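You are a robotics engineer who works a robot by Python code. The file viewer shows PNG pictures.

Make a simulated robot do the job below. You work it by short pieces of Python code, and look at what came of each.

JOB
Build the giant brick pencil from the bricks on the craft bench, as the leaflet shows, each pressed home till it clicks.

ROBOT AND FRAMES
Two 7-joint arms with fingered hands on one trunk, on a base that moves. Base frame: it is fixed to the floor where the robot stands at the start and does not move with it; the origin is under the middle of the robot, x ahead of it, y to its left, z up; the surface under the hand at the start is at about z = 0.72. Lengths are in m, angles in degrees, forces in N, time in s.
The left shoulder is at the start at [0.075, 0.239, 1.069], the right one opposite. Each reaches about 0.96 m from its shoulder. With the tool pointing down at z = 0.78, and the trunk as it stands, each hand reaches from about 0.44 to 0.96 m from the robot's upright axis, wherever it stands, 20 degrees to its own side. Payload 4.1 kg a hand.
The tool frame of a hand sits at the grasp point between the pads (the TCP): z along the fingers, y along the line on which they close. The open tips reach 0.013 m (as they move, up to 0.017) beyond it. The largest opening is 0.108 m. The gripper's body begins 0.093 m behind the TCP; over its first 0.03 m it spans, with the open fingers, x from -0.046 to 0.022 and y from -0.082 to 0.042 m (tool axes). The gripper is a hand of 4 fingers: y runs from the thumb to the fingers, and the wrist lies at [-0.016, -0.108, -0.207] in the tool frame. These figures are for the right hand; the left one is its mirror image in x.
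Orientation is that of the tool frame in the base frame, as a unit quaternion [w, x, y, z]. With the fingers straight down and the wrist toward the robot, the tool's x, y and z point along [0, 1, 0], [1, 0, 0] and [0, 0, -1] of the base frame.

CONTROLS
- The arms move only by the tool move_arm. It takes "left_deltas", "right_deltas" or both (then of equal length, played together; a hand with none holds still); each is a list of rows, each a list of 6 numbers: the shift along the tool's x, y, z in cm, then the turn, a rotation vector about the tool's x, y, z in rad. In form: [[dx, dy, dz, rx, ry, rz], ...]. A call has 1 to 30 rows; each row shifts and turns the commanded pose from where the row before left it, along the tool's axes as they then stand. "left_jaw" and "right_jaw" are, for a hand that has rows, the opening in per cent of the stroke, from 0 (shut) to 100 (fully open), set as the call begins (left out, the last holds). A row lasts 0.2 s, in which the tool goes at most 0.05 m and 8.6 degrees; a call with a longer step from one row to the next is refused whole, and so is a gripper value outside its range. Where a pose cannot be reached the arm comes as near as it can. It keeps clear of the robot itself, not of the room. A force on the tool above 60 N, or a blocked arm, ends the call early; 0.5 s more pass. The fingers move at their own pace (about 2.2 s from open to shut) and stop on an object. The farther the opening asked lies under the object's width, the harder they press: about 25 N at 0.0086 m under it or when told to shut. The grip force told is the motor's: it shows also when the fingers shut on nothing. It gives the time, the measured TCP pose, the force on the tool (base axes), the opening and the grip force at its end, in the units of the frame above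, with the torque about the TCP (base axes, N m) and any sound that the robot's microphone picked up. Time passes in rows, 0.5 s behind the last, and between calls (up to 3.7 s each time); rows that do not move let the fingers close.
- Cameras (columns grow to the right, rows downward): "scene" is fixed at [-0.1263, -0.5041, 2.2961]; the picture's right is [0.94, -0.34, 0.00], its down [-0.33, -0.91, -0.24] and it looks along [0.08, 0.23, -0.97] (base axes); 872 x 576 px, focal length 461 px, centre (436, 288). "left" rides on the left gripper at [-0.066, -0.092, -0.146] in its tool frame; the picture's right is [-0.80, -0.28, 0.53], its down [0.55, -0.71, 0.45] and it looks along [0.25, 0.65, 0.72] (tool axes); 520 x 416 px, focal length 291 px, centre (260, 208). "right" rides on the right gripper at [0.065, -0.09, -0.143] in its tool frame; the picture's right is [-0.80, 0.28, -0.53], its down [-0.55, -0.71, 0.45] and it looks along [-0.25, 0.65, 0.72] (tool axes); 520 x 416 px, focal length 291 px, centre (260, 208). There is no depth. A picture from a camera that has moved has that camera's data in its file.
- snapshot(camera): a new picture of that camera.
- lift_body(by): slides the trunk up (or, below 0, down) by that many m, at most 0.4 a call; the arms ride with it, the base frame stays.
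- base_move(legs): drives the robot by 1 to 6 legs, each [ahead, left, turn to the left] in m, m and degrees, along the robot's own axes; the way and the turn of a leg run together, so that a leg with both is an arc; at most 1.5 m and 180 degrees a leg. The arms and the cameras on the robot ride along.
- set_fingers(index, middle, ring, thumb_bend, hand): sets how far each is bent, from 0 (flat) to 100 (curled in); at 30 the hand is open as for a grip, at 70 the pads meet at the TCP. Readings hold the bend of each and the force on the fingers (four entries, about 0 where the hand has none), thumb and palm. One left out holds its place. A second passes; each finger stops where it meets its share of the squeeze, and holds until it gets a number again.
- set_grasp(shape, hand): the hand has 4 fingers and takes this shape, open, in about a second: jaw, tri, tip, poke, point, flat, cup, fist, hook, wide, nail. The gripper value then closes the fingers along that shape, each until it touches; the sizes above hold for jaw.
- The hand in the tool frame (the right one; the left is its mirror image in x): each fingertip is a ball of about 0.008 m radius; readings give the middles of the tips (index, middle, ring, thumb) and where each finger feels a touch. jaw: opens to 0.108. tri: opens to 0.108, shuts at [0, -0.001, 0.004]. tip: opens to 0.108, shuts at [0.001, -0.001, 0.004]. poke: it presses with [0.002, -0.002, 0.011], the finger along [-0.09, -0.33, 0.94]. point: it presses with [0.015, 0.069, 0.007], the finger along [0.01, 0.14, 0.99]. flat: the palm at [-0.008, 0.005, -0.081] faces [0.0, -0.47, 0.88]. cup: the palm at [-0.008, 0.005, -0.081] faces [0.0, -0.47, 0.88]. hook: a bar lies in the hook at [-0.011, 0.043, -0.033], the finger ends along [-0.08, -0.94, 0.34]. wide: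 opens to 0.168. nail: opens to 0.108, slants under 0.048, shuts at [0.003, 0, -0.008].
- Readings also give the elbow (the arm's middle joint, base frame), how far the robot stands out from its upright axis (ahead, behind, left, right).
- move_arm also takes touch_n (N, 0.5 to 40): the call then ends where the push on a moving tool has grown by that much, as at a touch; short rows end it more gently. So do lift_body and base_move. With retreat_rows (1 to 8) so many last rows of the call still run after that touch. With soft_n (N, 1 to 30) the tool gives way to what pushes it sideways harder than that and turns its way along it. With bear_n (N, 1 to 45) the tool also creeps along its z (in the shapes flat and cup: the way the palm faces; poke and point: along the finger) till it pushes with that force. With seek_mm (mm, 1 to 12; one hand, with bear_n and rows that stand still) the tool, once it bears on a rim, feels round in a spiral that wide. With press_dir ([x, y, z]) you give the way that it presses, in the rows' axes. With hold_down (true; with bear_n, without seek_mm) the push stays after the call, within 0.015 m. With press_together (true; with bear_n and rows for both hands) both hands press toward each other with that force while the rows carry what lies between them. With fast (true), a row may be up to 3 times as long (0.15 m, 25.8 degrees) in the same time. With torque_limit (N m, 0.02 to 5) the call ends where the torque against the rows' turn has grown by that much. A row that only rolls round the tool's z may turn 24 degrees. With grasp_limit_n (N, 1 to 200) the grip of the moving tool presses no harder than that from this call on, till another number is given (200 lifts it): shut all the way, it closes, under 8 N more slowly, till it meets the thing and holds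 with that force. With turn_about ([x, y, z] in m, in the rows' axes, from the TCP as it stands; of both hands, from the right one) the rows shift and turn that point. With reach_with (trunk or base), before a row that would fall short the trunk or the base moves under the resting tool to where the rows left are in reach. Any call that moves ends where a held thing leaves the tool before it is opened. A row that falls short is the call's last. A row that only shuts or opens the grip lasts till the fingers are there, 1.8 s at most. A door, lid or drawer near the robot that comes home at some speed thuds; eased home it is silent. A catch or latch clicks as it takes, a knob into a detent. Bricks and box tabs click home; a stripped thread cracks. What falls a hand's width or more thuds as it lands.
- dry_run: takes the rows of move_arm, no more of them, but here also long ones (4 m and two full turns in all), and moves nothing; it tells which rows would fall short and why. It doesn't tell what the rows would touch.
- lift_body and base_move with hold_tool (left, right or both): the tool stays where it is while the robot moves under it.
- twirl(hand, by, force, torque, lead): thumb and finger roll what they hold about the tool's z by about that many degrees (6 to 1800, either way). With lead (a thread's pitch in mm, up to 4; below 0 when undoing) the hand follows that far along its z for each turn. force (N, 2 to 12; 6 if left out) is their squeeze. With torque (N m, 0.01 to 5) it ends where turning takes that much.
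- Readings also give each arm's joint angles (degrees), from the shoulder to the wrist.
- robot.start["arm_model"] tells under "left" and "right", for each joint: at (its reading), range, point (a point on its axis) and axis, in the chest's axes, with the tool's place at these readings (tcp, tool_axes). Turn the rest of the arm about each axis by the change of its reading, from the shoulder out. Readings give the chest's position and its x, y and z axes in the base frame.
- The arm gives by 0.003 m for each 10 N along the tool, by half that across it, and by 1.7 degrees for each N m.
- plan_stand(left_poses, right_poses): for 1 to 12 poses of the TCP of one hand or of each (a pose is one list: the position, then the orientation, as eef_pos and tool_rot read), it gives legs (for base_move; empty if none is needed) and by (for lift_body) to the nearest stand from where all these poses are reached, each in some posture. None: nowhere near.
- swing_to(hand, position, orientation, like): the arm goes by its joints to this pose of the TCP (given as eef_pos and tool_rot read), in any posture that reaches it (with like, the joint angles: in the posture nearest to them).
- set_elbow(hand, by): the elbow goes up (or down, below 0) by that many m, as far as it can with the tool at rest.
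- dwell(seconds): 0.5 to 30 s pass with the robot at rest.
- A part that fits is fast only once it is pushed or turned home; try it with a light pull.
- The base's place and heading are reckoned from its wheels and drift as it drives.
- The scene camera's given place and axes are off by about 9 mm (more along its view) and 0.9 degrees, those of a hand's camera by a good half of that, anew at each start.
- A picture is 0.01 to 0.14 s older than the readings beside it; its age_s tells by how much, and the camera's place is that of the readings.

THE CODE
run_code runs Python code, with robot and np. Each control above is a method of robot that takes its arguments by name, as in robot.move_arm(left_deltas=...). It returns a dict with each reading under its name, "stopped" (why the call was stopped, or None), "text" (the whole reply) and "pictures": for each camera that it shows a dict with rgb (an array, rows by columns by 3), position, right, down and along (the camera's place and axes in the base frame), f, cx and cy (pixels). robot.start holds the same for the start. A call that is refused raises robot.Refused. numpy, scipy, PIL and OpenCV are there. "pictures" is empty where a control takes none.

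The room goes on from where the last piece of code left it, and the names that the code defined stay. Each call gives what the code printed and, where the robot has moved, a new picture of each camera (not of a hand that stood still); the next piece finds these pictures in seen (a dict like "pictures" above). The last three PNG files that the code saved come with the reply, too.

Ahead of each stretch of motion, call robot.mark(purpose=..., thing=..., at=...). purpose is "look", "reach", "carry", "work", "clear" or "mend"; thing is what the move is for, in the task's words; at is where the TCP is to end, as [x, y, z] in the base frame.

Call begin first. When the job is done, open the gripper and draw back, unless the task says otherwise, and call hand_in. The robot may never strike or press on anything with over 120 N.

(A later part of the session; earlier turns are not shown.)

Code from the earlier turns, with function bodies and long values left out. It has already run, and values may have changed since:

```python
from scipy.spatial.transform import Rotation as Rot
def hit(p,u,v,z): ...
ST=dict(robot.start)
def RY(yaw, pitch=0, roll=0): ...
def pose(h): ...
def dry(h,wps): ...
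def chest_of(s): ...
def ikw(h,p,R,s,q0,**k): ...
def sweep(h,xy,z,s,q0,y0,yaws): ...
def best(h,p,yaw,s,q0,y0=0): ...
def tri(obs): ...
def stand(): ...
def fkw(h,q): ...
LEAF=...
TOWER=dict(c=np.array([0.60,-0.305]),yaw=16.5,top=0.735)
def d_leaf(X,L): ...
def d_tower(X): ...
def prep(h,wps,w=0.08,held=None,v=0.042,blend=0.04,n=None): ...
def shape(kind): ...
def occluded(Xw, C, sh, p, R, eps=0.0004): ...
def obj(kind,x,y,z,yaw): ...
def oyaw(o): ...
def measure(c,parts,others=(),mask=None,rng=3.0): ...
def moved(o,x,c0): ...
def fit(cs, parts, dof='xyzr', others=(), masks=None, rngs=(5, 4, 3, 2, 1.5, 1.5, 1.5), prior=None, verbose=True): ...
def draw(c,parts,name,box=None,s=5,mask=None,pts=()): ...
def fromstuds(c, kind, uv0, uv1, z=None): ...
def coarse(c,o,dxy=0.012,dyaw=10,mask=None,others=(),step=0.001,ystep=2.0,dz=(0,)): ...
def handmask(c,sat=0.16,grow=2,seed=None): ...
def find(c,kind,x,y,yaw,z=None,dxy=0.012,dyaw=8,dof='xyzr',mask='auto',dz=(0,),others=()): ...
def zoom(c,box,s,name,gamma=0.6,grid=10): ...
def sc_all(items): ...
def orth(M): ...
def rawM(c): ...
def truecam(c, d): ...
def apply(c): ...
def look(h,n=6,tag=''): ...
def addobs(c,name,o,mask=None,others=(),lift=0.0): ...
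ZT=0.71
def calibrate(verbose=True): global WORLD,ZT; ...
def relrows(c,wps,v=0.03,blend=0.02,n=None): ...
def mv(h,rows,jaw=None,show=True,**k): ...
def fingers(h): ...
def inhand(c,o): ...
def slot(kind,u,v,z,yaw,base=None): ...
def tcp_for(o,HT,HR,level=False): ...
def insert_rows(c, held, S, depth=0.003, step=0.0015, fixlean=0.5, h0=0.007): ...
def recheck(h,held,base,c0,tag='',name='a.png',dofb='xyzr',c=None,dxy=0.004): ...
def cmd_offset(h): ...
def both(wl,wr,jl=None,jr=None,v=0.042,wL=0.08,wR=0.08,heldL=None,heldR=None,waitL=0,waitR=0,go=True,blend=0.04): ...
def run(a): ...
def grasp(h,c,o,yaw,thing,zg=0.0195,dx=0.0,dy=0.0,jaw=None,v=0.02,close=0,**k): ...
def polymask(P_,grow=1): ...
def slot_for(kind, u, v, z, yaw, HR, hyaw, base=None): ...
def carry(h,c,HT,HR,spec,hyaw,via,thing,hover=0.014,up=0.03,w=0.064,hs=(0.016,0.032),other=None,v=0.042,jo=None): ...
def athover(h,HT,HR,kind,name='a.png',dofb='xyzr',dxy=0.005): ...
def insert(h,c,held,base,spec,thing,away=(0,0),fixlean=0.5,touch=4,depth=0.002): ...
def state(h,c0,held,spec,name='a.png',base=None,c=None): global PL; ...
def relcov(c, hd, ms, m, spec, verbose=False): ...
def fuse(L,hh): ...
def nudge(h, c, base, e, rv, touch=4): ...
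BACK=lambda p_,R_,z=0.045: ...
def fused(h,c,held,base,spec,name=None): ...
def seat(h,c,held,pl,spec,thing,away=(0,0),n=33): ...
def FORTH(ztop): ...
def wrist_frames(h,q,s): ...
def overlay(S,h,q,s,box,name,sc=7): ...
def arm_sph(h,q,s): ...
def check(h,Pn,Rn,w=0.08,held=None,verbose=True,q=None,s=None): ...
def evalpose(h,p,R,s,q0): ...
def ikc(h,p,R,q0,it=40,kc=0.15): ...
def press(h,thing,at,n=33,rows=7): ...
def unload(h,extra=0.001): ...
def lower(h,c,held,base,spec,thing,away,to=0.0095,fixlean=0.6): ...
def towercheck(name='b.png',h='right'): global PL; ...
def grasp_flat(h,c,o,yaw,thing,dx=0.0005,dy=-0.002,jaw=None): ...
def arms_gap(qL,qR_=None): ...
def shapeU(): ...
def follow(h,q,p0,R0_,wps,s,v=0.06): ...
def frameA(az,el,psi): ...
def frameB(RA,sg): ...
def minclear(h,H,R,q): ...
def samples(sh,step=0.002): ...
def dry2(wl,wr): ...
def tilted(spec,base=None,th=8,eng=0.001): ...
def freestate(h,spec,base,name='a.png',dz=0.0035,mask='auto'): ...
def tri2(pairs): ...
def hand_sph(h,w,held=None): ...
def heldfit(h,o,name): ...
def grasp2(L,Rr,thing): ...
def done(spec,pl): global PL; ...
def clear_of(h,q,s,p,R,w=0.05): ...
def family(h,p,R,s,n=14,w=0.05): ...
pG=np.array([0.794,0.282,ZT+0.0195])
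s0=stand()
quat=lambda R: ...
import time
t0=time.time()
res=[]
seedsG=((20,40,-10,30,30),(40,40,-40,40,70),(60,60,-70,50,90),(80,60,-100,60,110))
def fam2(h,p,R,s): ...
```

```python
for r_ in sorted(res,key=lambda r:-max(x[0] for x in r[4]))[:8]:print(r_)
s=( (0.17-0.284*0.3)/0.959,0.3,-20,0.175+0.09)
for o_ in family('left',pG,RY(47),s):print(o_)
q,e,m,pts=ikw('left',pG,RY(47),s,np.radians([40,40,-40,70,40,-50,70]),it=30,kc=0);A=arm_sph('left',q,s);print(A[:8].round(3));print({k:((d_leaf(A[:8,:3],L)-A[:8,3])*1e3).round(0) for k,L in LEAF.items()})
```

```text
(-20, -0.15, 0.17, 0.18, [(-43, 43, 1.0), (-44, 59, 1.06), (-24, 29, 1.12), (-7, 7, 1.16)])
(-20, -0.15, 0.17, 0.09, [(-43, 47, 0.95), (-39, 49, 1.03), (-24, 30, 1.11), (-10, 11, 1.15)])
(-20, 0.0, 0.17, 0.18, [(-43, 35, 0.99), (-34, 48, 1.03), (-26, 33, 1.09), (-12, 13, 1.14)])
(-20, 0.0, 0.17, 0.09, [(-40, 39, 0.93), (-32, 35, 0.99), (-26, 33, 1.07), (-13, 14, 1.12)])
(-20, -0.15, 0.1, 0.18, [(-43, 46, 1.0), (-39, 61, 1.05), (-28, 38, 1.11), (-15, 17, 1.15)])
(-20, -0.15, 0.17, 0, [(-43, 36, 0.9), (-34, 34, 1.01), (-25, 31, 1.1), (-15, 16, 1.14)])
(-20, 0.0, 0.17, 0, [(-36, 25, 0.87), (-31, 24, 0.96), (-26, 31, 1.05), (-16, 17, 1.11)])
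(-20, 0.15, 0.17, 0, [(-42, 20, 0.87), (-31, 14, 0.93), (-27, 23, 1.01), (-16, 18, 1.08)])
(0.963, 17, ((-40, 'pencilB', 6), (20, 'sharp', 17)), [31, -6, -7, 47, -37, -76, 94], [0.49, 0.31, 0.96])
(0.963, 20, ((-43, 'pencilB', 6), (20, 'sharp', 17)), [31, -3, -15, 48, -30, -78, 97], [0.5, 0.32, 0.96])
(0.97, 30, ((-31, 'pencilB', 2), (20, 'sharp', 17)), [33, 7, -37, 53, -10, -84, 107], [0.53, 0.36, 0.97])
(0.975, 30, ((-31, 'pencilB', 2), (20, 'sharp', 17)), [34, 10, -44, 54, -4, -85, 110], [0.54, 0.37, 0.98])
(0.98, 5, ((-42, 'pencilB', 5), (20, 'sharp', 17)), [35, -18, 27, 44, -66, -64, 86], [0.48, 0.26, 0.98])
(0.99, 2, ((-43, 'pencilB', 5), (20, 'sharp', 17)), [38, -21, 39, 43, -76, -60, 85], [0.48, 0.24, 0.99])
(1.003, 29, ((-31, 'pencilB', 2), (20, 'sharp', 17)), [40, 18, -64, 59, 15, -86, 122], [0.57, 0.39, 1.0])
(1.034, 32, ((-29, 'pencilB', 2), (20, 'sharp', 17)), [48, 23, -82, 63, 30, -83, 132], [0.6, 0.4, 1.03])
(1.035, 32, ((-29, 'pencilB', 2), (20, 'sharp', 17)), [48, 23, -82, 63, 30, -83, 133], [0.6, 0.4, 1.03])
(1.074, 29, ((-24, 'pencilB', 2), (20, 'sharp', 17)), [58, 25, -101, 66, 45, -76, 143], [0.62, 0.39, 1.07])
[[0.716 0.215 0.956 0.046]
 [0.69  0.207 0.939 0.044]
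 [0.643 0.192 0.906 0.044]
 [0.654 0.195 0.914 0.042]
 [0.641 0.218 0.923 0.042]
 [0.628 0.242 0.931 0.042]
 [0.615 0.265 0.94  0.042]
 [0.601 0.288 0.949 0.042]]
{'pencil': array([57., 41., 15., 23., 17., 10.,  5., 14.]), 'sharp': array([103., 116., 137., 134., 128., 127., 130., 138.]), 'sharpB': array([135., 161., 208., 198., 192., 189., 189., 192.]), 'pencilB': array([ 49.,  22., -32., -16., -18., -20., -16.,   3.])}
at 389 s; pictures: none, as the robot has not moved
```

```python
def famg(h,p,R,s,seeds):
    out=[]
    for sd in seeds:
        q,e,m,pts=ikw(h,p,R,s,np.radians(sd),it=25,kc=0.0)
        if e<0.002:
            ca,chd=clear_of(h,q,s,p,R);out.append((ca[0],chd[0],round(m),round(float(pts[4][2]),2),np.degrees(q).round(0).astype(int).tolist()))
    return out
SN=[[a_,b_,c_,70,d_,-50,e_] for a_,b_,c_,d_,e_ in seedsG]
SF=[[30,35,-35,60,-160,55,-100],[45,45,-65,65,-150,55,-80],[60,55,-95,70,-135,50,-60]]
t0=time.time();print('B: flipped')
for hd_,by,bu,dz in [(0,-0.15,0.03,0),(0,-0.15,0.03,0.07),(0,-0.15,0.10,0),(0,-0.15,0.10,0.1),(0,-0.15,0.14,0.1),(0,-0.15,0.14,0.18),(0,0,0.10,0.1),(-20,-0.15,0.1,0.18)]:
    print(hd_,by,bu,dz,famg('left',pG,RY(47),((bu-0.284*by)/0.959,by,hd_,0.175+dz),SF))
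print('A: leans');resA=[]
for pit in (-7,0,7):
  for rol in (-15,0,15):
    best=None
    for hd_ in (0,-25):
      for by in (-0.15,0.05,0.25,0.4):
        for bu in (0.08,0.17):
          for dz in (0,0.18):
            f=famg('left',pG,RY(47,pit,rol),((bu-0.284*by)/0.959,by,hd_,0.175+dz),SN[1:])
            for x in f:
                if x[2]>8 and (best is None or x[0]>best[0][0]):best=(x,hd_,by,bu,dz)
    print(pit,rol,best)
print(time.time()-t0)
```

```text
B: flipped
0 -0.15 0.03 0 [(12, 20, 6, 1.02, [39, 43, -36, 62, -158, 66, -110]), (29, 20, 23, 1.07, [51, 50, -66, 59, -141, 58, -96]), (28, 20, 39, 1.12, [65, 50, -97, 57, -125, 48, -85])]
0 -0.15 0.03 0.07 [(12, 20, 3, 1.05, [39, 37, -37, 48, -161, 56, -110]), (29, 20, 21, 1.09, [49, 42, -67, 45, -143, 50, -98]), (28, 20, 39, 1.13, [59, 41, -96, 42, -125, 42, -88])]
0 -0.15 0.1 0 [(28, 20, 6, 1.01, [30, 50, -36, 80, -158, 72, -103]), (28, 20, 19, 1.08, [46, 58, -67, 78, -145, 64, -86]), (28, 20, 30, 1.13, [65, 58, -99, 76, -134, 53, -72])]
0 -0.15 0.1 0.1 [(25, 20, 0, 1.05, [29, 42, -38, 64, -164, 60, -102]), (28, 20, 14, 1.1, [42, 48, -69, 62, -150, 54, -86]), (28, 20, 26, 1.14, [57, 47, -99, 59, -138, 45, -71])]
0 -0.15 0.14 0.1 [(29, 20, 0, 1.06, [25, 46, -41, 73, -164, 62, -97]), (28, 20, 11, 1.11, [39, 52, -69, 72, -153, 57, -80]), (27, 20, 20, 1.15, [56, 51, -100, 70, -144, 49, -63])]
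0 -0.15 0.14 0.18 [(28, 20, 0, 1.11, [31, 40, -54, 55, -164, 49, -89]), (28, 20, 7, 1.13, [37, 42, -70, 54, -157, 47, -80]), (27, 20, 20, 1.16, [50, 40, -100, 51, -144, 41, -64])]
0 0 0.1 0.1 [(29, 20, 0, 1.06, [42, 30, -53, 56, -164, 66, -90]), (28, 20, 10, 1.09, [49, 32, -68, 54, -154, 63, -82]), (28, 20, 28, 1.13, [61, 31, -97, 51, -136, 55, -71])]
-20 -0.15 0.1 0.18 [(28, 20, 0, 1.11, [10, 51, -32, 59, -164, 48, -89]), (27, 20, 12, 1.15, [24, 58, -67, 57, -152, 43, -69]), (28, 20, 20, 1.17, [40, 57, -101, 56, -144, 36, -51])]
A: leans
-7 -15 ((-32, 5, 10, 1.04, [65, 27, -105, 75, 41, -83, 162]), -25, 0.4, 0.17, 0)
-7 0 ((-33, 27, 10, 1.09, [55, 68, -114, 114, 27, -82, 162]), -25, 0.05, 0.17, 0)
-7 15 ((-16, 47, 15, 1.15, [35, 60, -119, 80, 23, -60, 157]), -25, -0.15, 0.17, 0.18)
0 -15 ((-9, -4, 9, 1.09, [51, 72, -106, 101, 19, -59, 163]), -25, 0.05, 0.08, 0)
0 0 ((-10, 20, 10, 1.15, [42, 91, -116, 112, 9, -54, 162]), -25, -0.15, 0.17, 0)
0 15 ((4, 46, 20, 1.16, [36, 63, -118, 80, 28, -52, 152]), -25, -0.15, 0.17, 0.18)
7 -15 ((12, -11, 12, 1.13, [-6, 64, -59, 73, -14, -29, 160]), -25, -0.15, 0.17, 0.18)
7 0 ((11, 15, 15, 1.15, [41, 54, -110, 82, 28, -53, 157]), -25, 0.05, 0.17, 0.18)
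7 15 ((24, 39, 27, 1.17, [36, 64, -117, 79, 34, -45, 145]), -25, -0.15, 0.17, 0.18)
11.432691097259521
at 389 s; pictures: none, as the robot has not moved
```

```python
SR=[[40,30,-40,70,-150,50,-100],[60,40,-70,70,-140,40,-110],[80,45,-100,75,-125,30,-115],[30,20,-10,70,-30,-50,80],[50,40,-60,70,-50,-40,0],[20,20,-10,70,30,-50,0]]
for hd_,by,bu,dz in [(0,0.3,0.05,0.1),(0,0.45,0.05,0.1),(0,0.45,0.12,0.1),(20,0.3,0.1,0.1),(20,0.3,0.1,0.18),(35,0.15,0.12,0.15),(45,0.0,0.12,0.15),(45,0.1,0.1,0.18),(60,-0.1,0.12,0.1)]:
    print(hd_,by,bu,dz)
    for x in famg('right',pG,RY(47),((bu-0.284*by)/0.959,by,hd_,0.175+dz),SR):print('    ',x)
```

```text
0 0.3 0.05 0.1
0 0.45 0.05 0.1
0 0.45 0.12 0.1
20 0.3 0.1 0.1
     (41, 42, 0, 1.16, [70, 24, -147, 34, -132, -18, -90])
     (-35, 42, 56, 1.06, [42, 36, -67, 58, 60, -23, 7])
     (-34, 42, 52, 1.03, [35, 29, -44, 56, 53, -34, -7])
     (-33, 42, 43, 1.0, [31, 20, -20, 54, 42, -44, -21])
20 0.3 0.1 0.18
35 0.15 0.12 0.15
     (30, 42, 0, 1.1, [39, 40, -72, 46, -110, 14, -172])
     (41, 42, 37, 1.15, [54, 39, -105, 47, -117, 4, -135])
     (40, 42, 25, 1.16, [58, 37, -109, 50, -139, 6, -109])
     (-42, 42, 55, 1.03, [25, 32, -49, 63, 24, -29, 32])
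     (-42, 42, 49, 1.02, [21, 26, -36, 63, 24, -34, 19])
     (-41, 42, 38, 1.0, [19, 15, -15, 62, 21, -40, -2])
45 0.0 0.12 0.15
     (41, 42, 22, 1.09, [38, 35, -60, 50, -142, 26, -142])
     (40, 42, 23, 1.12, [48, 37, -83, 50, -141, 21, -122])
     (41, 42, 20, 1.15, [56, 35, -101, 50, -144, 18, -102])
     (-42, 42, 46, 1.01, [23, 23, -40, 60, 10, -36, 40])
     (-40, 42, 41, 1.0, [22, 18, -31, 60, 9, -37, 31])
     (-40, 42, 32, 0.99, [20, 9, -11, 58, 5, -40, 13])
45 0.1 0.1 0.18
     (45, 42, 3, 1.12, [38, 41, -78, 40, -102, 7, -169])
     (40, 42, 35, 1.16, [48, 41, -100, 42, -129, 4, -122])
     (41, 42, 16, 1.16, [51, 40, -103, 45, -148, 7, -99])
     (-43, 42, 55, 1.04, [21, 32, -44, 57, 20, -25, 37])
     (-43, 42, 52, 1.04, [19, 29, -36, 57, 21, -27, 28])
     (-40, 42, 40, 1.02, [17, 17, -9, 56, 19, -35, 2])
60 -0.1 0.12 0.1
     (40, 42, 13, 1.07, [33, 46, -52, 67, -151, 39, -125])
     (40, 42, 16, 1.11, [45, 50, -76, 66, -148, 35, -107])
     (41, 42, 16, 1.14, [56, 49, -97, 66, -148, 31, -90])
     (-43, 42, 50, 0.97, [16, 27, -27, 73, 6, -49, 46])
     (-42, 42, 45, 0.96, [15, 22, -21, 73, 4, -50, 39])
     (-43, 42, 35, 0.95, [15, 12, -5, 72, -1, -51, 23])
at 389 s; pictures: none, as the robot has not moved
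```

```python
sR=[ST['right_joint angles'],[75,55,-100,116,-150,53,-88],[60,40,-70,70,-140,40,-110],[80,45,-100,75,-125,30,-115]]
sL=[[38,15,-59,105,39,-68,3],[-18,66,4,83,108,-71,-93],[-6,66,-14,115,60,-46,0],[40,40,-40,100,20,-80,80]]
def evalb(h,p,R,s,sign):
    best=None
    for qq in (sR if h=='right' else sL):
        q,e,m,pts=ikw(h,np.array(p),R,s,np.radians(qq),it=40)
        if e>0.002 or np.sign(q[5])!=sign:continue
        ca,chd=clear_of(h,q,s,np.array(p),R,0.07)
        if best is None or m>best[0]:best=(round(m),ca[0],chd[0],np.degrees(q).round(0).astype(int).tolist())
    return best
s0=stand()
for y_ in (100.5,-79.5):print('oA right',y_,evalb('right',(0.479,-0.09,ZT+0.02),RY(y_),s0,1),evalb('right',(0.479,-0.09,ZT+0.02),RY(y_),s0,-1))
T8=[0.598,-0.287,ZT+0.1088+0.02];T9=[0.598,-0.287,ZT+0.128+0.02];T11=[0.598,-0.287,ZT+0.1664+0.02]
tasks=[('right','s4b',(0.866,-0.2485,ZT+0.017),56.5,1),('right','T9',T9,15,1),('right','park',(0.585,-0.475,0.92),16,1),('left','T8',T8,-75,-1),('left','T9',T9,15,-1),('left','T11',T11,-75,-1),('left','s4a',(0.429,0.092,ZT+0.017),-80,-1),('left','s2a',(0.45,0.022,ZT+0.017),-75,-1),('left','s2b',(0.494,0.3655,ZT+0.017),36.6,-1),('left','rnd',(0.385,0.252,ZT+0.02),-80,-1),('left','corr',(0.462,0.19,0.925),-75,-1),('left','corr2',(0.525,0.02,0.915),-74,-1)]
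for st in [(0.071,-0.149,0,0.175),(0.17,-0.15,0,0.175),(0.15,-0.15,12,0.175),(0.13,-0.2,15,0.175),(0.17,-0.22,15,0.2)]:
    print(st)
    for h,nm,p_,y_,sg in tasks:print('   ',h,nm,evalb(h,p_,RY(y_),st,sg))
```

```text
oA right 100.5 None (19, 109, 55, [92, 14, -128, 93, -138, -4, -137])
oA right -79.5 (19, 70, 58, [79, -4, -109, 72, -100, 93, -4]) None
(0.071, -0.149, 0, 0.175)
    right s4b None
    right T9 (22, 266, 91, [64, 58, -80, 120, -142, 63, -105])
    right park (25, 435, 281, [73, 88, -94, 119, -126, 33, -127])
    left T8 (41, 101, 92, [48, 18, -63, 103, 47, -64, 8])
    left T9 (7, 207, 90, [33, -12, -56, 90, -16, -108, 75])
    left T11 (36, 97, 121, [54, 20, -62, 108, 51, -67, 13])
    left s4a (16, 74, 33, [-4, 55, -33, 128, 63, -57, -39])
    left s2a (16, 84, 46, [25, 63, -75, 128, 38, -35, 1])
    left s2b (31, 99, 64, [-16, 25, 4, 113, 2, -69, 42])
    left rnd (24, 179, 52, [-20, 67, -13, 120, 89, -55, -67])
    left corr (8, 166, 76, [-7, 80, -6, 136, 96, -58, -37])
    left corr2 (7, 130, 75, [25, 59, -37, 137, 69, -66, -7])
(0.17, -0.15, 0, 0.175)
    right s4b None
    right T9 (7, 258, 91, [64, 58, -85, 137, -151, 74, -92])
    right park (8, 436, 281, [45, 98, -68, 136, -135, 40, -121])
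    left T8 (27, 41, 92, [36, 15, -64, 117, 34, -76, 13])
    left T9 (4, 217, 90, [12, -19, -60, 98, -38, -109, 64])
    left T11 (21, 24, 121, [45, 18, -65, 123, 40, -78, 22])
    left s4a (8, 73, 33, [10, 77, -77, 136, 29, -25, -6])
    left s2a (8, 85, 46, [11, 66, -76, 136, 20, -37, 7])
    left s2b (23, 136, 64, [-32, 65, -24, 121, -6, -55, 96])
    left rnd (16, 174, 52, [-39, 68, -6, 128, 87, -49, -73])
    left corr (0, 170, 76, [-35, 126, -3, 144, 143, -10, -79])
    left corr2 (0, 131, 75, [88, 77, -138, 144, -3, -18, 64])
(0.15, -0.15, 12, 0.175)
    right s4b None
    right T9 (2, 260, 91, [44, 71, -68, 142, -153, 76, -96])
    right park (4, 431, 281, [53, 112, -87, 140, -148, 32, -106])
    left T8 (35, 70, 92, [59, 12, -82, 107, 45, -57, 21])
    left T9 (3, 204, 90, [25, -20, -69, 91, -21, -109, 73])
    left T11 (33, 71, 121, [57, 10, -72, 111, 48, -68, 18])
    left s4a (12, 73, 33, [28, 67, -82, 132, 50, -34, -20])
    left s2a (13, 84, 46, [27, 56, -81, 131, 36, -41, -3])
    left s2b (27, 114, 64, [-14, 41, -18, 117, 2, -66, 58])
    left rnd (20, 179, 52, [-12, 66, -23, 124, 85, -59, -68])
    left corr (2, 166, 76, [7, 76, -19, 142, 92, -62, -35])
    left corr2 (2, 130, 75, [30, 50, -46, 142, 64, -72, -5])
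(0.13, -0.2, 15, 0.175)
    right s4b None
    right T9 (5, 254, 91, [61, 66, -85, 139, -152, 78, -83])
    right park (2, 425, 281, [52, 107, -83, 142, -148, 42, -100])
    left T8 (37, 107, 92, [60, 15, -81, 107, 51, -54, 14])
    left T9 (7, 220, 90, [26, -16, -67, 95, -19, -108, 69])
    left T11 (33, 111, 121, [53, 11, -65, 111, 52, -72, 7])
    left s4a (18, 75, 33, [6, 53, -40, 126, 69, -63, -48])
    left s2a (17, 83, 46, [8, 45, -46, 127, 56, -64, -34])
    left s2b (34, 104, 64, [-7, 37, -13, 110, 8, -65, 47])
    left rnd (29, 172, 52, [-3, 65, -24, 115, 92, -65, -75])
    left corr (12, 167, 76, [18, 79, -29, 132, 101, -60, -45])
    left corr2 (8, 129, 75, [36, 56, -49, 136, 74, -65, -14])
(0.17, -0.22, 15, 0.2)
    right s4b None
    right T9 (3, 251, 91, [62, 57, -91, 141, -158, 86, -74])
    right park (0, 436, 281, [-24, 87, -2, 144, -144, 55, -119])
    left T8 (32, 120, 92, [38, 11, -67, 112, 41, -72, 0])
    left T9 (8, 252, 90, [13, -15, -67, 99, -30, -104, 62])
    left T11 (26, 97, 121, [50, 16, -71, 118, 47, -69, 12])
    left s4a (19, 76, 33, [-1, 55, -38, 125, 69, -61, -55])
    left s2a (17, 83, 46, [28, 62, -84, 127, 45, -32, -15])
    left s2b (36, 136, 64, [-7, 61, -35, 108, 5, -49, 78])
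    left rnd (31, 156, 52, [19, 83, -65, 113, 111, -38, -89])
    left corr (11, 167, 76, [10, 85, -28, 133, 103, -54, -52])
    left corr2 (4, 129, 75, [27, 59, -46, 140, 71, -63, -17])
at 389 s; pictures: none, as the robot has not moved
```

```python
sR2=[[80,40,-105,70,-130,10,-125],[70,30,-110,50,-120,-10,-130],[90,20,-130,60,-130,-15,-130],[60,40,-80,60,-140,20,-140],[70,30,-130,50,-100,-25,-150]]
def evalr(p,R,s):
    out=[]
    for qq in sR2:
        q,e,m,pts=ikw('right',np.array(p),R,s,np.radians(qq),it=40)
        if e<0.002:out.append((round(m),np.degrees(q).round(0).astype(int).tolist()))
    return sorted(out,reverse=True)[:2]
for st in [(0.071,-0.149,0,0.175),(0.071,-0.149,0,0.08),(0.12,-0.15,0,0.175),(0.17,-0.15,0,0.175),(0.10,-0.15,10,0.175),(0.10,-0.2,15,0.175),(0.13,-0.2,15,0.175),(0.08,-0.2,20,0.175),(0.12,-0.28,20,0.175),(0.12,-0.28,30,0.175)]:
    print(st,evalr((0.866,-0.2485,ZT+0.017),RY(56.5),st),'| roll-10',evalr((0.866,-0.2485,ZT+0.017),RY(56.5,0,-10),st)[:1],'| roll+10',evalr((0.866,-0.2485,ZT+0.017),RY(56.5,0,10),st)[:1])
print(robot.plan_stand(right_poses=[[0.866,-0.2485,ZT+0.017]+quat(RY(56.5))])['text'])
for y_ in (100.5,-79.5):
    print(y_,dry('right',[(np.array([0.48,-0.33,0.90]),RY(16+(y_-16)*0.5)),(np.array([0.479,-0.11,0.82]),RY(y_)),(np.array([0.479,-0.09,0.74]),RY(y_))])[:300])
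```

```text
(0.071, -0.149, 0, 0.175) [] | roll-10 [(0, [82, 9, -147, 29, -156, -24, -82])] | roll+10 []
(0.071, -0.149, 0, 0.08) [(0, [91, 15, -147, 36, -155, -36, -75]), (0, [91, 15, -147, 36, -155, -36, -75])] | roll-10 [(0, [96, 16, -147, 49, -152, -20, -84])] | roll+10 []
(0.12, -0.15, 0, 0.175) [(2, [84, 14, -145, 40, -150, -28, -85]), (2, [84, 14, -145, 40, -150, -28, -85])] | roll-10 [(3, [87, 16, -144, 50, -142, -14, -100])] | roll+10 [(4, [76, 11, -143, 19, -157, -47, -73])]
(0.17, -0.15, 0, 0.175) [(5, [88, 20, -142, 57, -142, -19, -98]), (5, [88, 20, -142, 57, -142, -19, -98])] | roll-10 [(11, [88, 23, -136, 63, -131, -5, -120])] | roll+10 [(5, [85, 19, -142, 47, -148, -33, -86])]
(0.1, -0.15, 10, 0.175) [(4, [83, 28, -143, 48, -147, -25, -92]), (4, [83, 28, -143, 48, -147, -25, -92])] | roll-10 [(7, [85, 30, -140, 56, -138, -11, -109])] | roll+10 [(5, [78, 26, -142, 34, -152, -41, -80])]
(0.1, -0.2, 15, 0.175) [(5, [84, 31, -142, 53, -143, -20, -94]), (5, [84, 31, -142, 53, -143, -20, -94])] | roll-10 [(9, [85, 33, -138, 60, -133, -6, -113])] | roll+10 [(6, [80, 30, -141, 42, -149, -34, -82])]
(0.13, -0.2, 15, 0.175) [(7, [85, 34, -140, 61, -138, -15, -102]), (7, [85, 34, -140, 61, -138, -15, -102])] | roll-10 [(17, [83, 39, -130, 67, -127, -1, -127])] | roll+10 [(7, [82, 33, -140, 52, -145, -28, -88])]
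(0.08, -0.2, 20, 0.175) [(6, [82, 37, -141, 52, -144, -21, -94]), (6, [82, 37, -141, 52, -144, -21, -94])] | roll-10 [(9, [83, 39, -138, 60, -134, -7, -113])] | roll+10 [(7, [77, 35, -140, 41, -149, -35, -82])]
(0.12, -0.28, 20, 0.175) [(7, [85, 32, -140, 60, -136, -12, -98]), (7, [85, 32, -140, 60, -136, -12, -98])] | roll-10 [(17, [83, 37, -130, 65, -123, 3, -127])] | roll+10 [(6, [83, 31, -141, 52, -144, -25, -84])]
(0.12, -0.28, 30, 0.175) [(13, [81, 50, -134, 69, -131, -7, -111]), (13, [81, 50, -134, 69, -131, -7, -111])] | roll-10 [(35, [69, 57, -109, 75, -129, 13, -136])] | roll+10 [(10, [80, 47, -137, 62, -140, -21, -94])]
legs: [[0.15, 0.0, 0.0]]
by: -0.1
100.5 right hand would fall short: row 2, 3 (row 2: the arm would meet the other arm; short by 0.128 m and 23.0 degrees; the last pose is in reach with the trunk moved by 0.05 m; with reach_with the robot looks for a place from which the rows are in reach)
right fingertips at the last pose, as now bent (b
-79.5 right hand would fall short: row 2, 3 (row 2: the arm would meet the other arm; short by 0.124 m and 25.0 degrees; the last pose is in reach with the trunk moved by 0.1 m; with reach_with the robot looks for a place from which the rows are in reach)
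right fingertips at the last pose, as now bent (ba
at 389 s; pictures: scene
```

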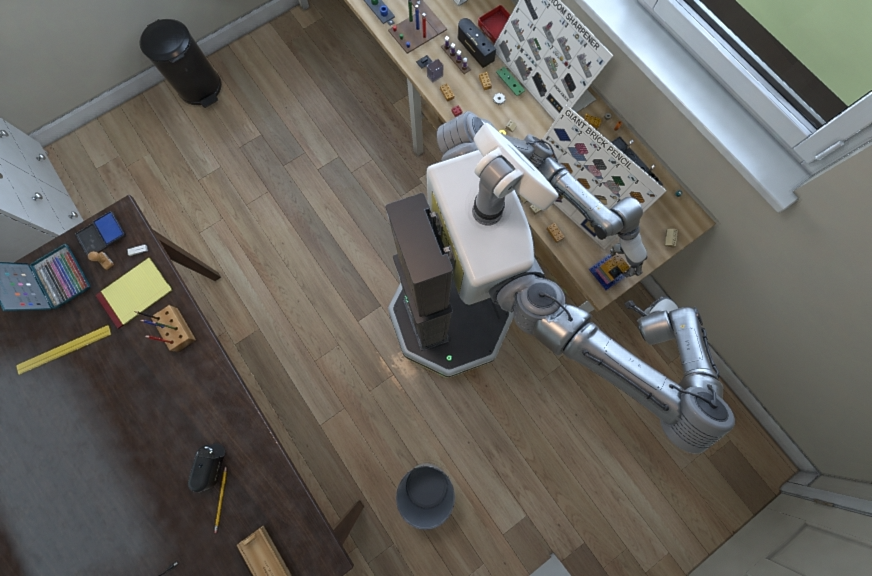

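```python
r=unload('left');p_,R_=pose('left');x,y,yw=WORLD['oE'];hv=np.array([x,y,ZT+0.085])
wl=BACK(p_,R_,0.065)+[(np.array([0.44,0.38,0.895]),RY(-62)),(hv+[-0.005,-0.02,0.03],RY(yw-90)),(hv,RY(yw-90))]
a,good=both(wl,None,jl=72,waitL=2,wL=0.078,v=0.046,blend=0.025);print(good)
check('left',[hv,hv-[0,0,0.066]],[RY(yw-90)]*2,0.05,q=check.q)
if good:
    robot.mark(purpose='reach',thing='orange brick',at=list(hv));r=run(a)
    cr,ms=towercheck();c=look('left',8,'oE');o=find(c,'b24',x,y,yw);draw(c,[o],'a.png',box=(100,100,460,416),s=2.5)
```

```text
unload 0.0127
left t 389.5 p [ 0.6142 -0.286   0.8022] yaw -73.7 tilt [-0.2  0.6] F [1.3, -1.4, 2.7] M [-0.08, -0.05, 0.0] w 0.0526 g 24.6 stop None ["left joints allow a turn about the tool's z of: [120.0, -70.0]"]
   q [41.1, 12.8, -58.8, 96.3, 41.8, -64.3, 0.1] elbow [0.4214, 0.1187, 0.9695] chest [0.079, -0.1494, 1.2417]
left rows 27 margin (4, 10) q [-14.  92. -25.  86. 124. -18. -38.] {'hand-pencil': (0.056, 14, 5), 'hand-tower': (0.003, 0, 13)}
rows 29 dry: every row is in reach
True
left rows 2 margin (42, 0) q [-10.  81. -26.  79. 115. -20. -38.] {'hand-pins': (0.055, 1, 12), 'hand-housing': (0.035, 1, 11)}
left t 397.1 p [0.4711 0.5885 0.8049] yaw -2.7 tilt [0.4 0.1] F [0.0, -0.4, 0.4] M [-0.01, 0.02, 0.03] w 0.0769 g 0.2 stop None ["left joints allow a turn about the tool's z of: [80.0, 0.0]"]
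   q [-23.8, 77.5, 0.3, 87.6, 94.1, -31.9, -22.3] elbow [0.0907, 0.4607, 1.1619] chest [0.0774, -0.147, 1.2398]
p66 [ 0.5976 -0.2856  0.7208] yaw 14.94 lean [0. 0.] inl 1339/1538 rms 0.27 sd [0.07 0.07 0.14 0.05]
b24 [0.4721 0.5854 0.7206] yaw 87.20 lean [0. 0.] inl 320/337 rms 0.22 sd [0.15 0.1  0.33 0.12]
at 397 s; pictures: scene, left, b.png, a.png
```

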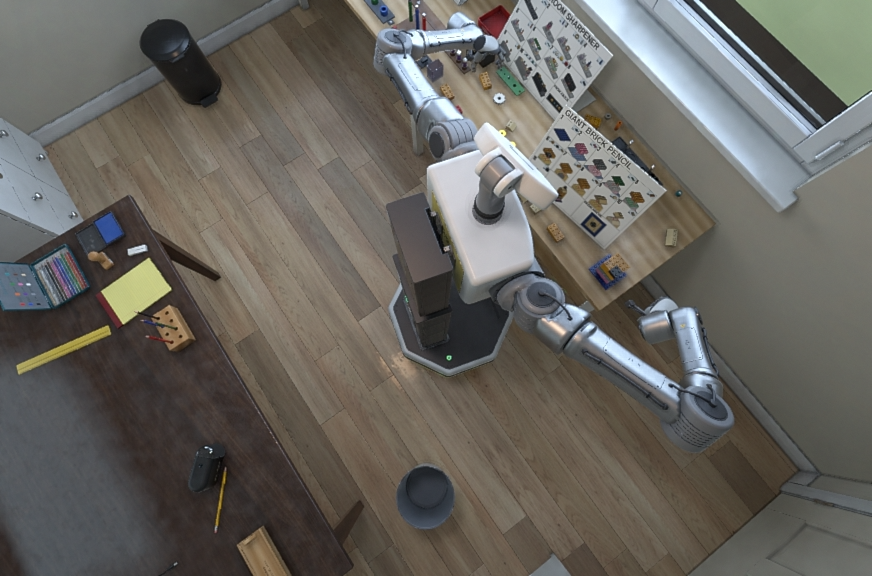

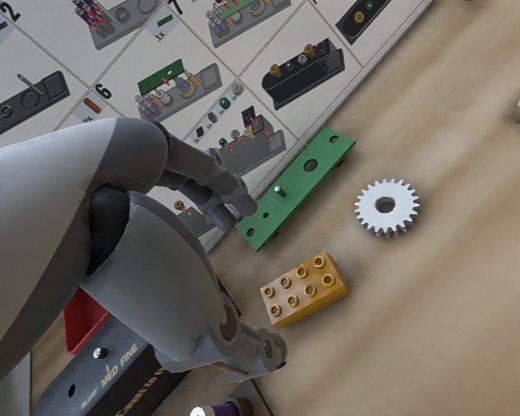

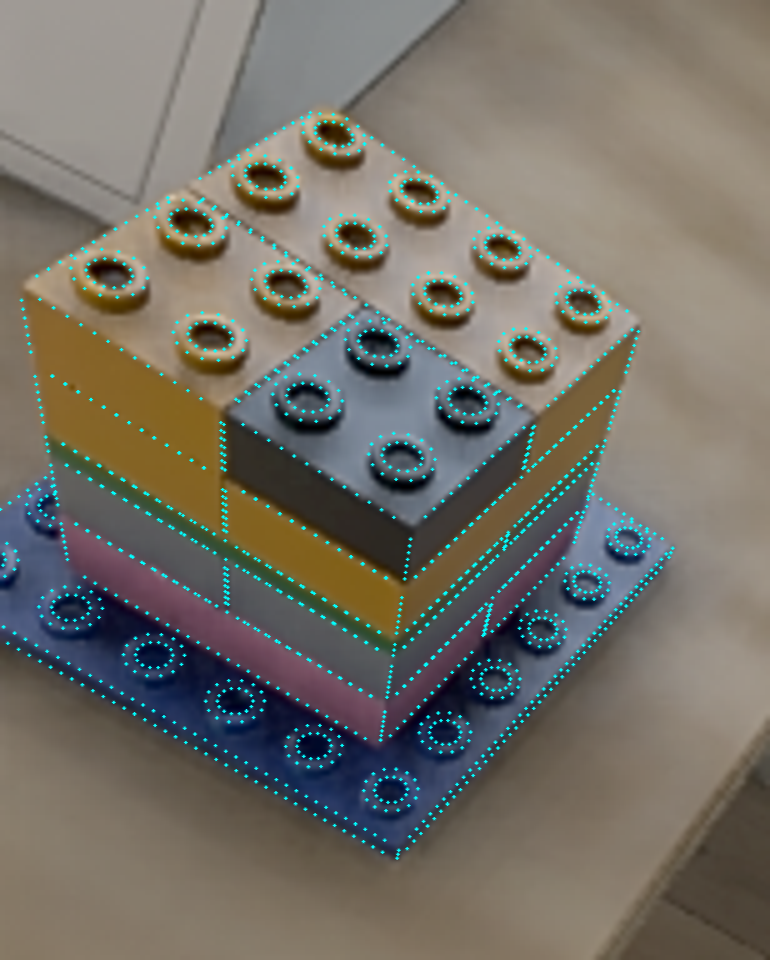

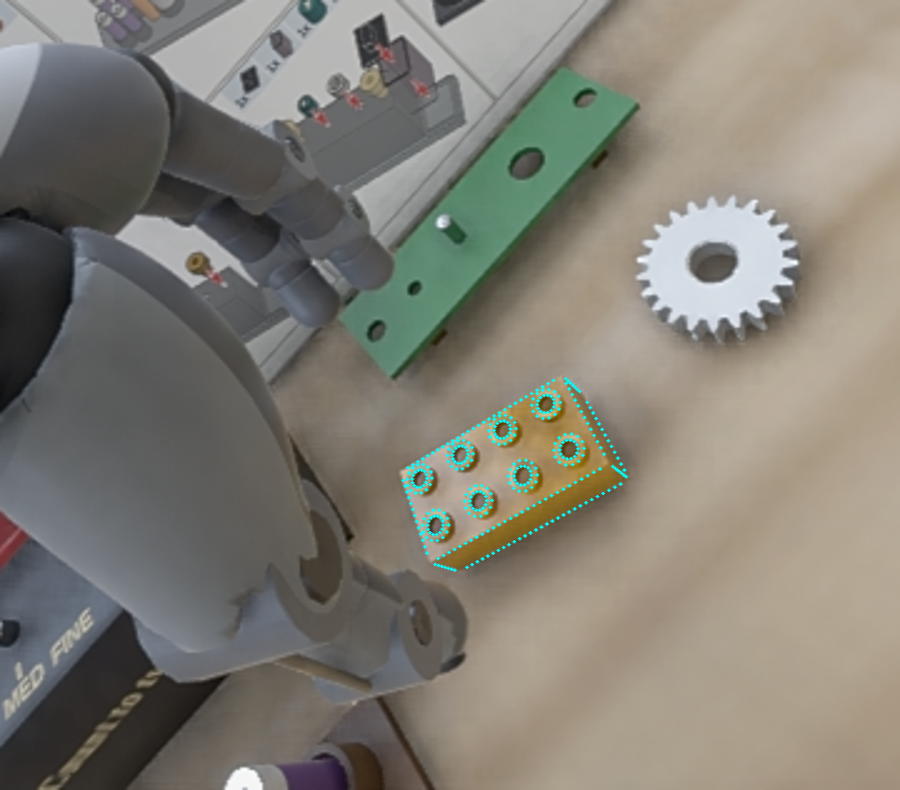

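```python
Rg=RY(oyaw(o)-90);g=o['p']+[0,0,0.0195];D=[]
for nm,uv,z in (('board corner',(258,251),ZT+0.012),('board edge',(290,220),ZT+0.012),('housing corner',(241,316),ZT),('housing top',(216,277),ZT+0.0)):
    X=hit(c,*uv,z);t=(Rg.T@(X-g)*1e3).round(0);D.append(t);print(nm,X.round(3),t)
if min(D[0][1],D[1][1])>50 and D[2][0]>48:
    c,held,HT,HR=grasp('left',c,o,oyaw(o)-90,'orange brick',jaw=44,v=0.014,dy=-0.001)
    via=[(c['pc']+[0,0,0.07],-3),((0.44,0.38,0.895),-62)]+FORTH(TOWER['top'])
    spec,pf,a,good=carry('left',c,HT,HR,('b24',0,0.016,0.0896,0),-75,via,'orange brick',hover=0.012,w=0.032,hs=(0.032,0.016),v=0.046);print(good,pf)
```

```text
board corner [0.527 0.608 0.733] [25. 54.  7.]
board edge [0.535 0.567 0.733] [-15.  64.   7.]
housing corner [0.488 0.652 0.721] [68. 12. 19.]
housing top [0.539 0.667 0.721] [85. 63. 19.]
left t 401.0 p [0.4742 0.5835 0.7412] yaw -3.0 tilt [-0.1 -0.2] F [0.7, -0.5, -0.1] M [0.03, -0.02, 0.0] w 0.0278 g 25.2 stop None ["left joints allow a turn about the tool's z of: [60.0, 0.0]"]
   q [-16.6, 69.9, -4.7, 80.3, 92.5, -32.1, -29.0] elbow [0.1003, 0.4485, 1.1078] chest [0.0775, -0.1469, 1.2398]
    {'bend': [59.0, 60.0, 96.0, 60.0], 'finger forces': [7.7, 9.1, 0.0, 0.0, 16.9, 0.0], 'fingertips': [[-0.0088, 0.0217, 0.0034], [0.0088, 0.022, 0.0039], [0.0266, -0.0071, -0.0615], [0.0006, -0.0195, 0.0014]], 'touch': [[-0.0086, 0.0168, 0.0042], [0.009, 0.0171, 0.0042], None, [0.0011, -0.015, 0.0033]]}
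b24 [0.4734 0.5863 0.7209] yaw 88.30 lean [ 0.72 -0.67] inl 179/189 rms 0.25 sd [0.27 0.12 0.39 0.28 0.36 0.22]
  in hand [ 1.8  0.2 20.6] z axis [-0.8   0.73] x axis angle -1.25
left rows 26 margin (4, 15) q [ 45.  19. -62. 106.  47. -66.   5.] {'hand-pencil': (0.051, 12, 25), 'hand-tower': (0.009, 25, 23), 'hand-pins': (0.056, 0, 23), 'hand-housing': (0.04, 0, 11)}
rows 26 dry: every row is in reach
True [ 0.59165476 -0.27037641  0.83102936]
at 401 s; pictures: scene, left, a.png
```

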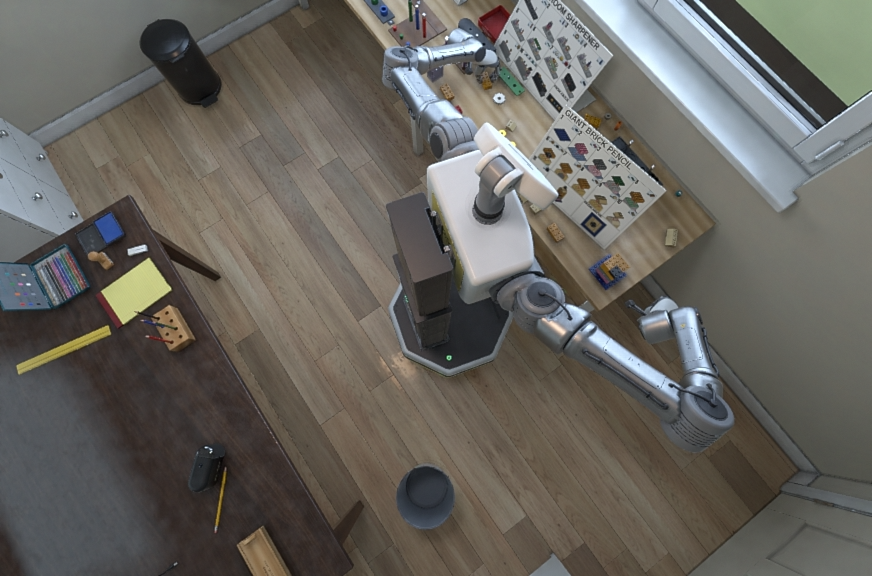

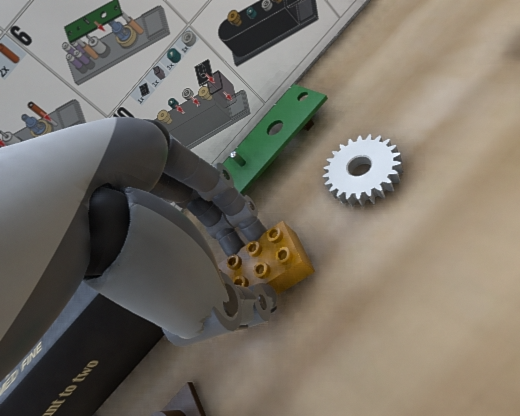

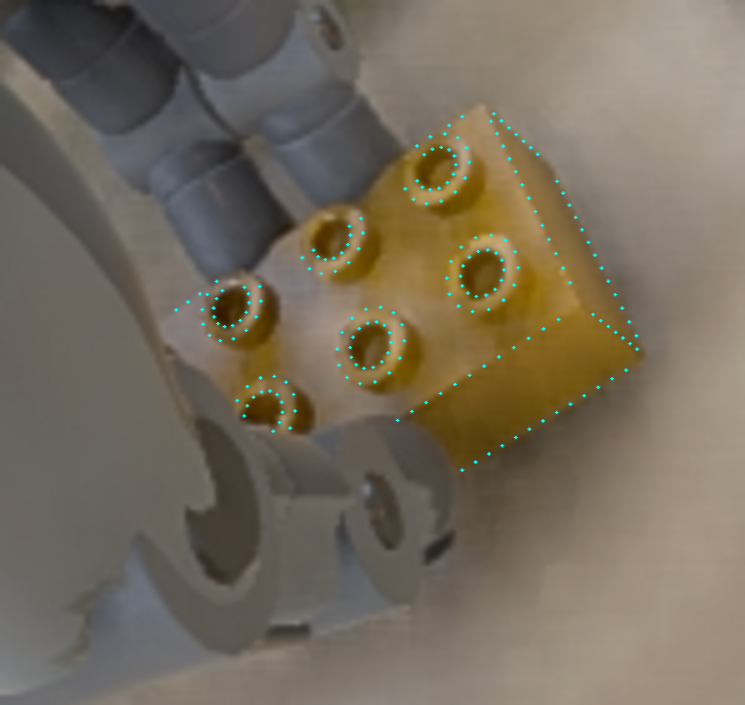

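```python
c,held,HT,HR=heldfit('left',held,'a.png');zoom(c,(200,200,330,340),7,'b.png',grid=0)
```

```text
b24 [0.4734 0.5863 0.7208] yaw 88.29 lean [ 0.72 -0.66] inl 176/190 rms 0.24 sd [0.27 0.12 0.39 0.28 0.36 0.22]
  in hand [ 1.8  0.2 20.6] z axis [-0.8   0.73] x axis angle -1.23
at 401 s; pictures: a.png, b.png
```

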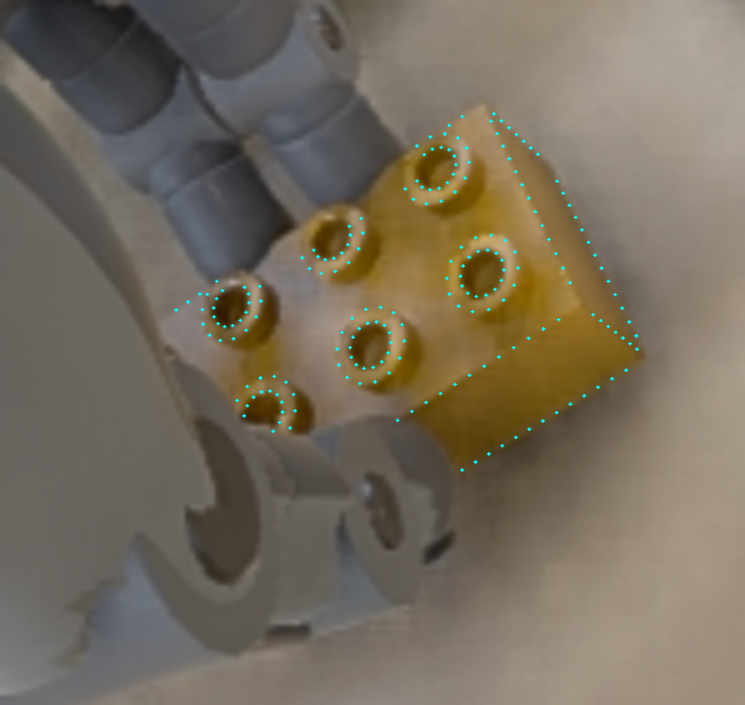

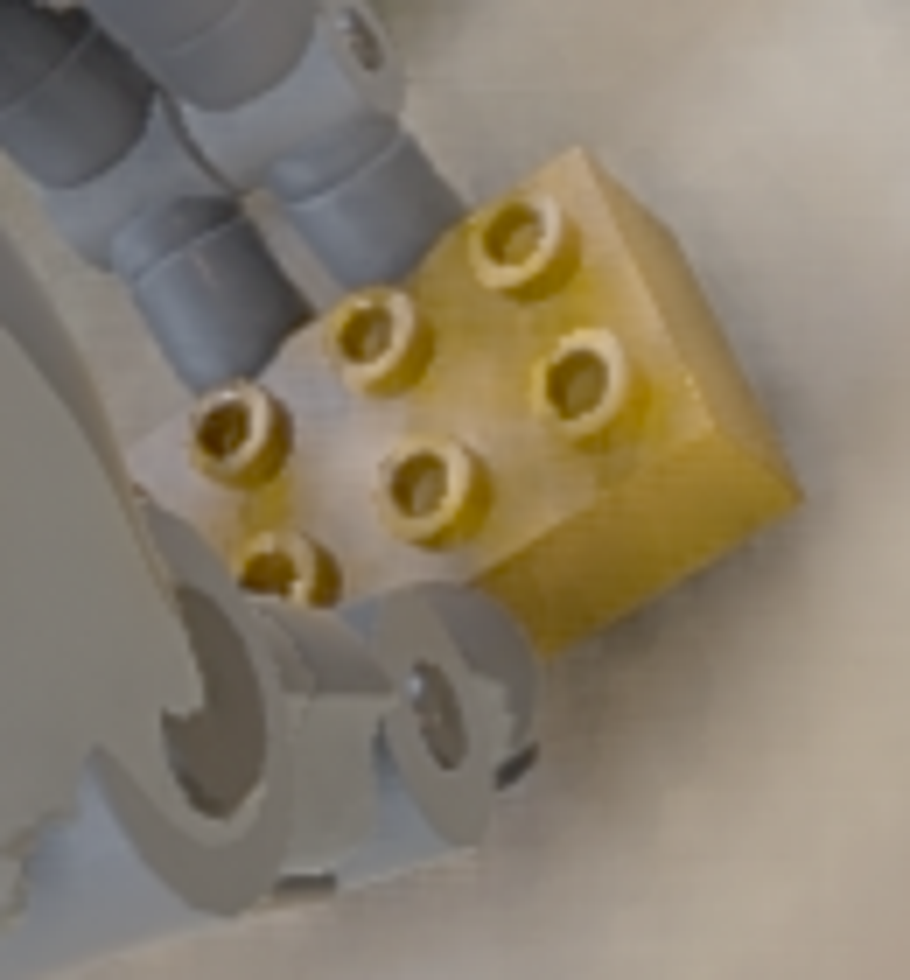

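```python
robot.mark(purpose='carry',thing='orange brick',at=list(pf));r=run(a);fingers('left')
if not r['stopped']:
    c,held,pl=athover('left',HT,HR,'b24',name='b.png')
    e=pl['R'].T@(held['p']-slot(*spec,pl)['p'])*1e3
    if max(abs(e[:2]))<7 and 8<e[2]<18:
        c,held,pl,clk=seat('left',c,held,pl,spec,'orange brick');print('click',clk)
```

```text
left t 407.4 p [ 0.5922 -0.2692  0.841 ] yaw -76.3 tilt [ 0.  -0.1] F [0.3, 0.2, 0.4] M [0.0, 0.02, 0.03] w 0.0252 g 25.0 stop None ["left joints allow a turn about the tool's z of: [190.0, -80.0]"]
   q [42.0, 16.4, -58.2, 105.1, 44.8, -69.1, 2.0] elbow [0.4283, 0.1387, 0.9773] chest [0.0794, -0.1501, 1.2419]
    {'bend': [60.0, 60.0, 100.0, 61.0], 'finger forces': [11.4, 12.0, 0.1, 0.0, 23.3, 0.1], 'fingertips': [[-0.0094, 0.0212, 0.0039], [0.0089, 0.0214, 0.0039], [0.0266, -0.0051, -0.071], [0.0006, -0.0195, 0.0014]], 'touch': [[-0.0099, 0.0154, 0.0042], [0.0096, 0.0159, 0.0038], None, [0.0013, -0.0156, 0.0023]]}
b24 [ 0.594  -0.2691  0.8208] yaw 13.03 lean [0.67 0.95] inl 188/201 rms 0.24 sd [0.17 0.19 0.34 0.39 0.29 0.22]
  in hand [ 1.1 -0.7 19.9] z axis [ 0.84 -0.83] x axis angle 0.78
p66 [ 0.5987 -0.2862  0.7211] yaw 15.04 lean [0. 0.] inl 890/1105 rms 0.28 sd [0.06 0.07 0.19 0.05]
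  rel to base mm [-0.1 17.7 99.7] yaw -2.01 pc [ 0.5931 -0.2701  0.8408]
  fused off slot mm [0.23 1.56 9.76] deg [-0.3  0.7 -1.6] [[0.2, 1.9, 10.1], [1.5, 2.3, 8.8]]
  correction mm [ 0.2 -1.6 -9.8] deg [ 0.24 -0.31  1.6 ]
left t 409.8 p [ 0.5922 -0.271   0.834 ] yaw -74.6 tilt [0.4 0.4] F [-0.6, -0.6, -0.2] M [-0.02, -0.01, -0.01] w 0.0255 g 25.7 stop stopped in row 9 (left hand): the force on the tool changed by as much as was asked; the commanded pose now lies on the row's line, as far along as the tool got ["left joints allow a turn about the tool's z of: [190.0, -80.0]", "stopped in row 9 (left hand): the force on the tool changed by as much as was asked; the commanded pose now lies on the row's line, as far along as the tool got"]
   q [41.4, 15.7, -58.8, 104.5, 42.4, -69.0, 3.6] elbow [0.4241, 0.1391, 0.9715] chest [0.0792, -0.1501, 1.2418]
b24 [ 0.5931 -0.2703  0.8133] yaw 15.18 lean [0.58 0.38] inl 177/202 rms 0.24 sd [0.2  0.2  0.37 0.37 0.34 0.23]
  in hand [ 1.1 -0.8 19.8] z axis [ 1.02 -0.69] x axis angle 0.22
p66 [ 0.5978 -0.2855  0.72  ] yaw 15.49 lean [0. 0.] inl 882/1042 rms 0.28 sd [0.06 0.06 0.18 0.05]
  off slot mm [-0.5 -0.2  3.7] deg [-0.2  0.7 -0.3] pc [ 0.5921 -0.2716  0.8331]
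  fused off slot mm [-0.11 -0.35  3.19] deg [ 0.2  0.4 -0.1] [[-0.3, -0.1, 3.7], [1.1, 0.3, 2.0]]
left t 411.6 p [ 0.5928 -0.2717  0.8254] yaw -74.7 tilt [-0.2  0.8] F [-2.6, 5.3, 31.9] M [-0.11, 0.02, -0.01] w 0.0268 g 24.3 stop None ["left joints allow a turn about the tool's z of: [180.0, -70.0]", 'heard: click']
   q [40.7, 15.4, -59.2, 103.2, 41.7, -67.1, 2.6] elbow [0.4201, 0.1349, 0.9706] chest [0.0754, -0.1492, 1.2433]
    {'bend': [62.0, 62.0, 100.0, 59.0], 'finger forces': [18.7, 12.4, 0.0, 0.0, 29.7, 0.1], 'fingertips': [[-0.0076, 0.0204, 0.0031], [0.0095, 0.0185, 0.0034], [0.0266, -0.0051, -0.071], [0.0013, -0.0222, 0.0025]], 'touch': [[-0.008, 0.0168, 0.007], [0.0102, 0.0146, 0.0029], None, [0.0017, -0.0172, 0.0033]]}
b24 [ 0.5932 -0.2695  0.8112] yaw 15.57 lean [0.71 0.2 ] inl 150/170 rms 0.22 sd [0.23 0.22 0.38 0.46 0.35 0.22]
  in hand [ 1.3 -3.  14.6] z axis [1.4 0.3] x axis angle -0.09
p66 [ 0.5982 -0.2851  0.721 ] yaw 15.86 lean [0. 0.] inl 884/1027 rms 0.29 sd [0.06 0.06 0.18 0.05]
  off slot mm [-0.6  0.5  0.6] deg [ 0.   0.7 -0.3] pc [ 0.5925 -0.2727  0.8259]
click True
at 412 s; pictures: scene, left, b.png, a.png
```

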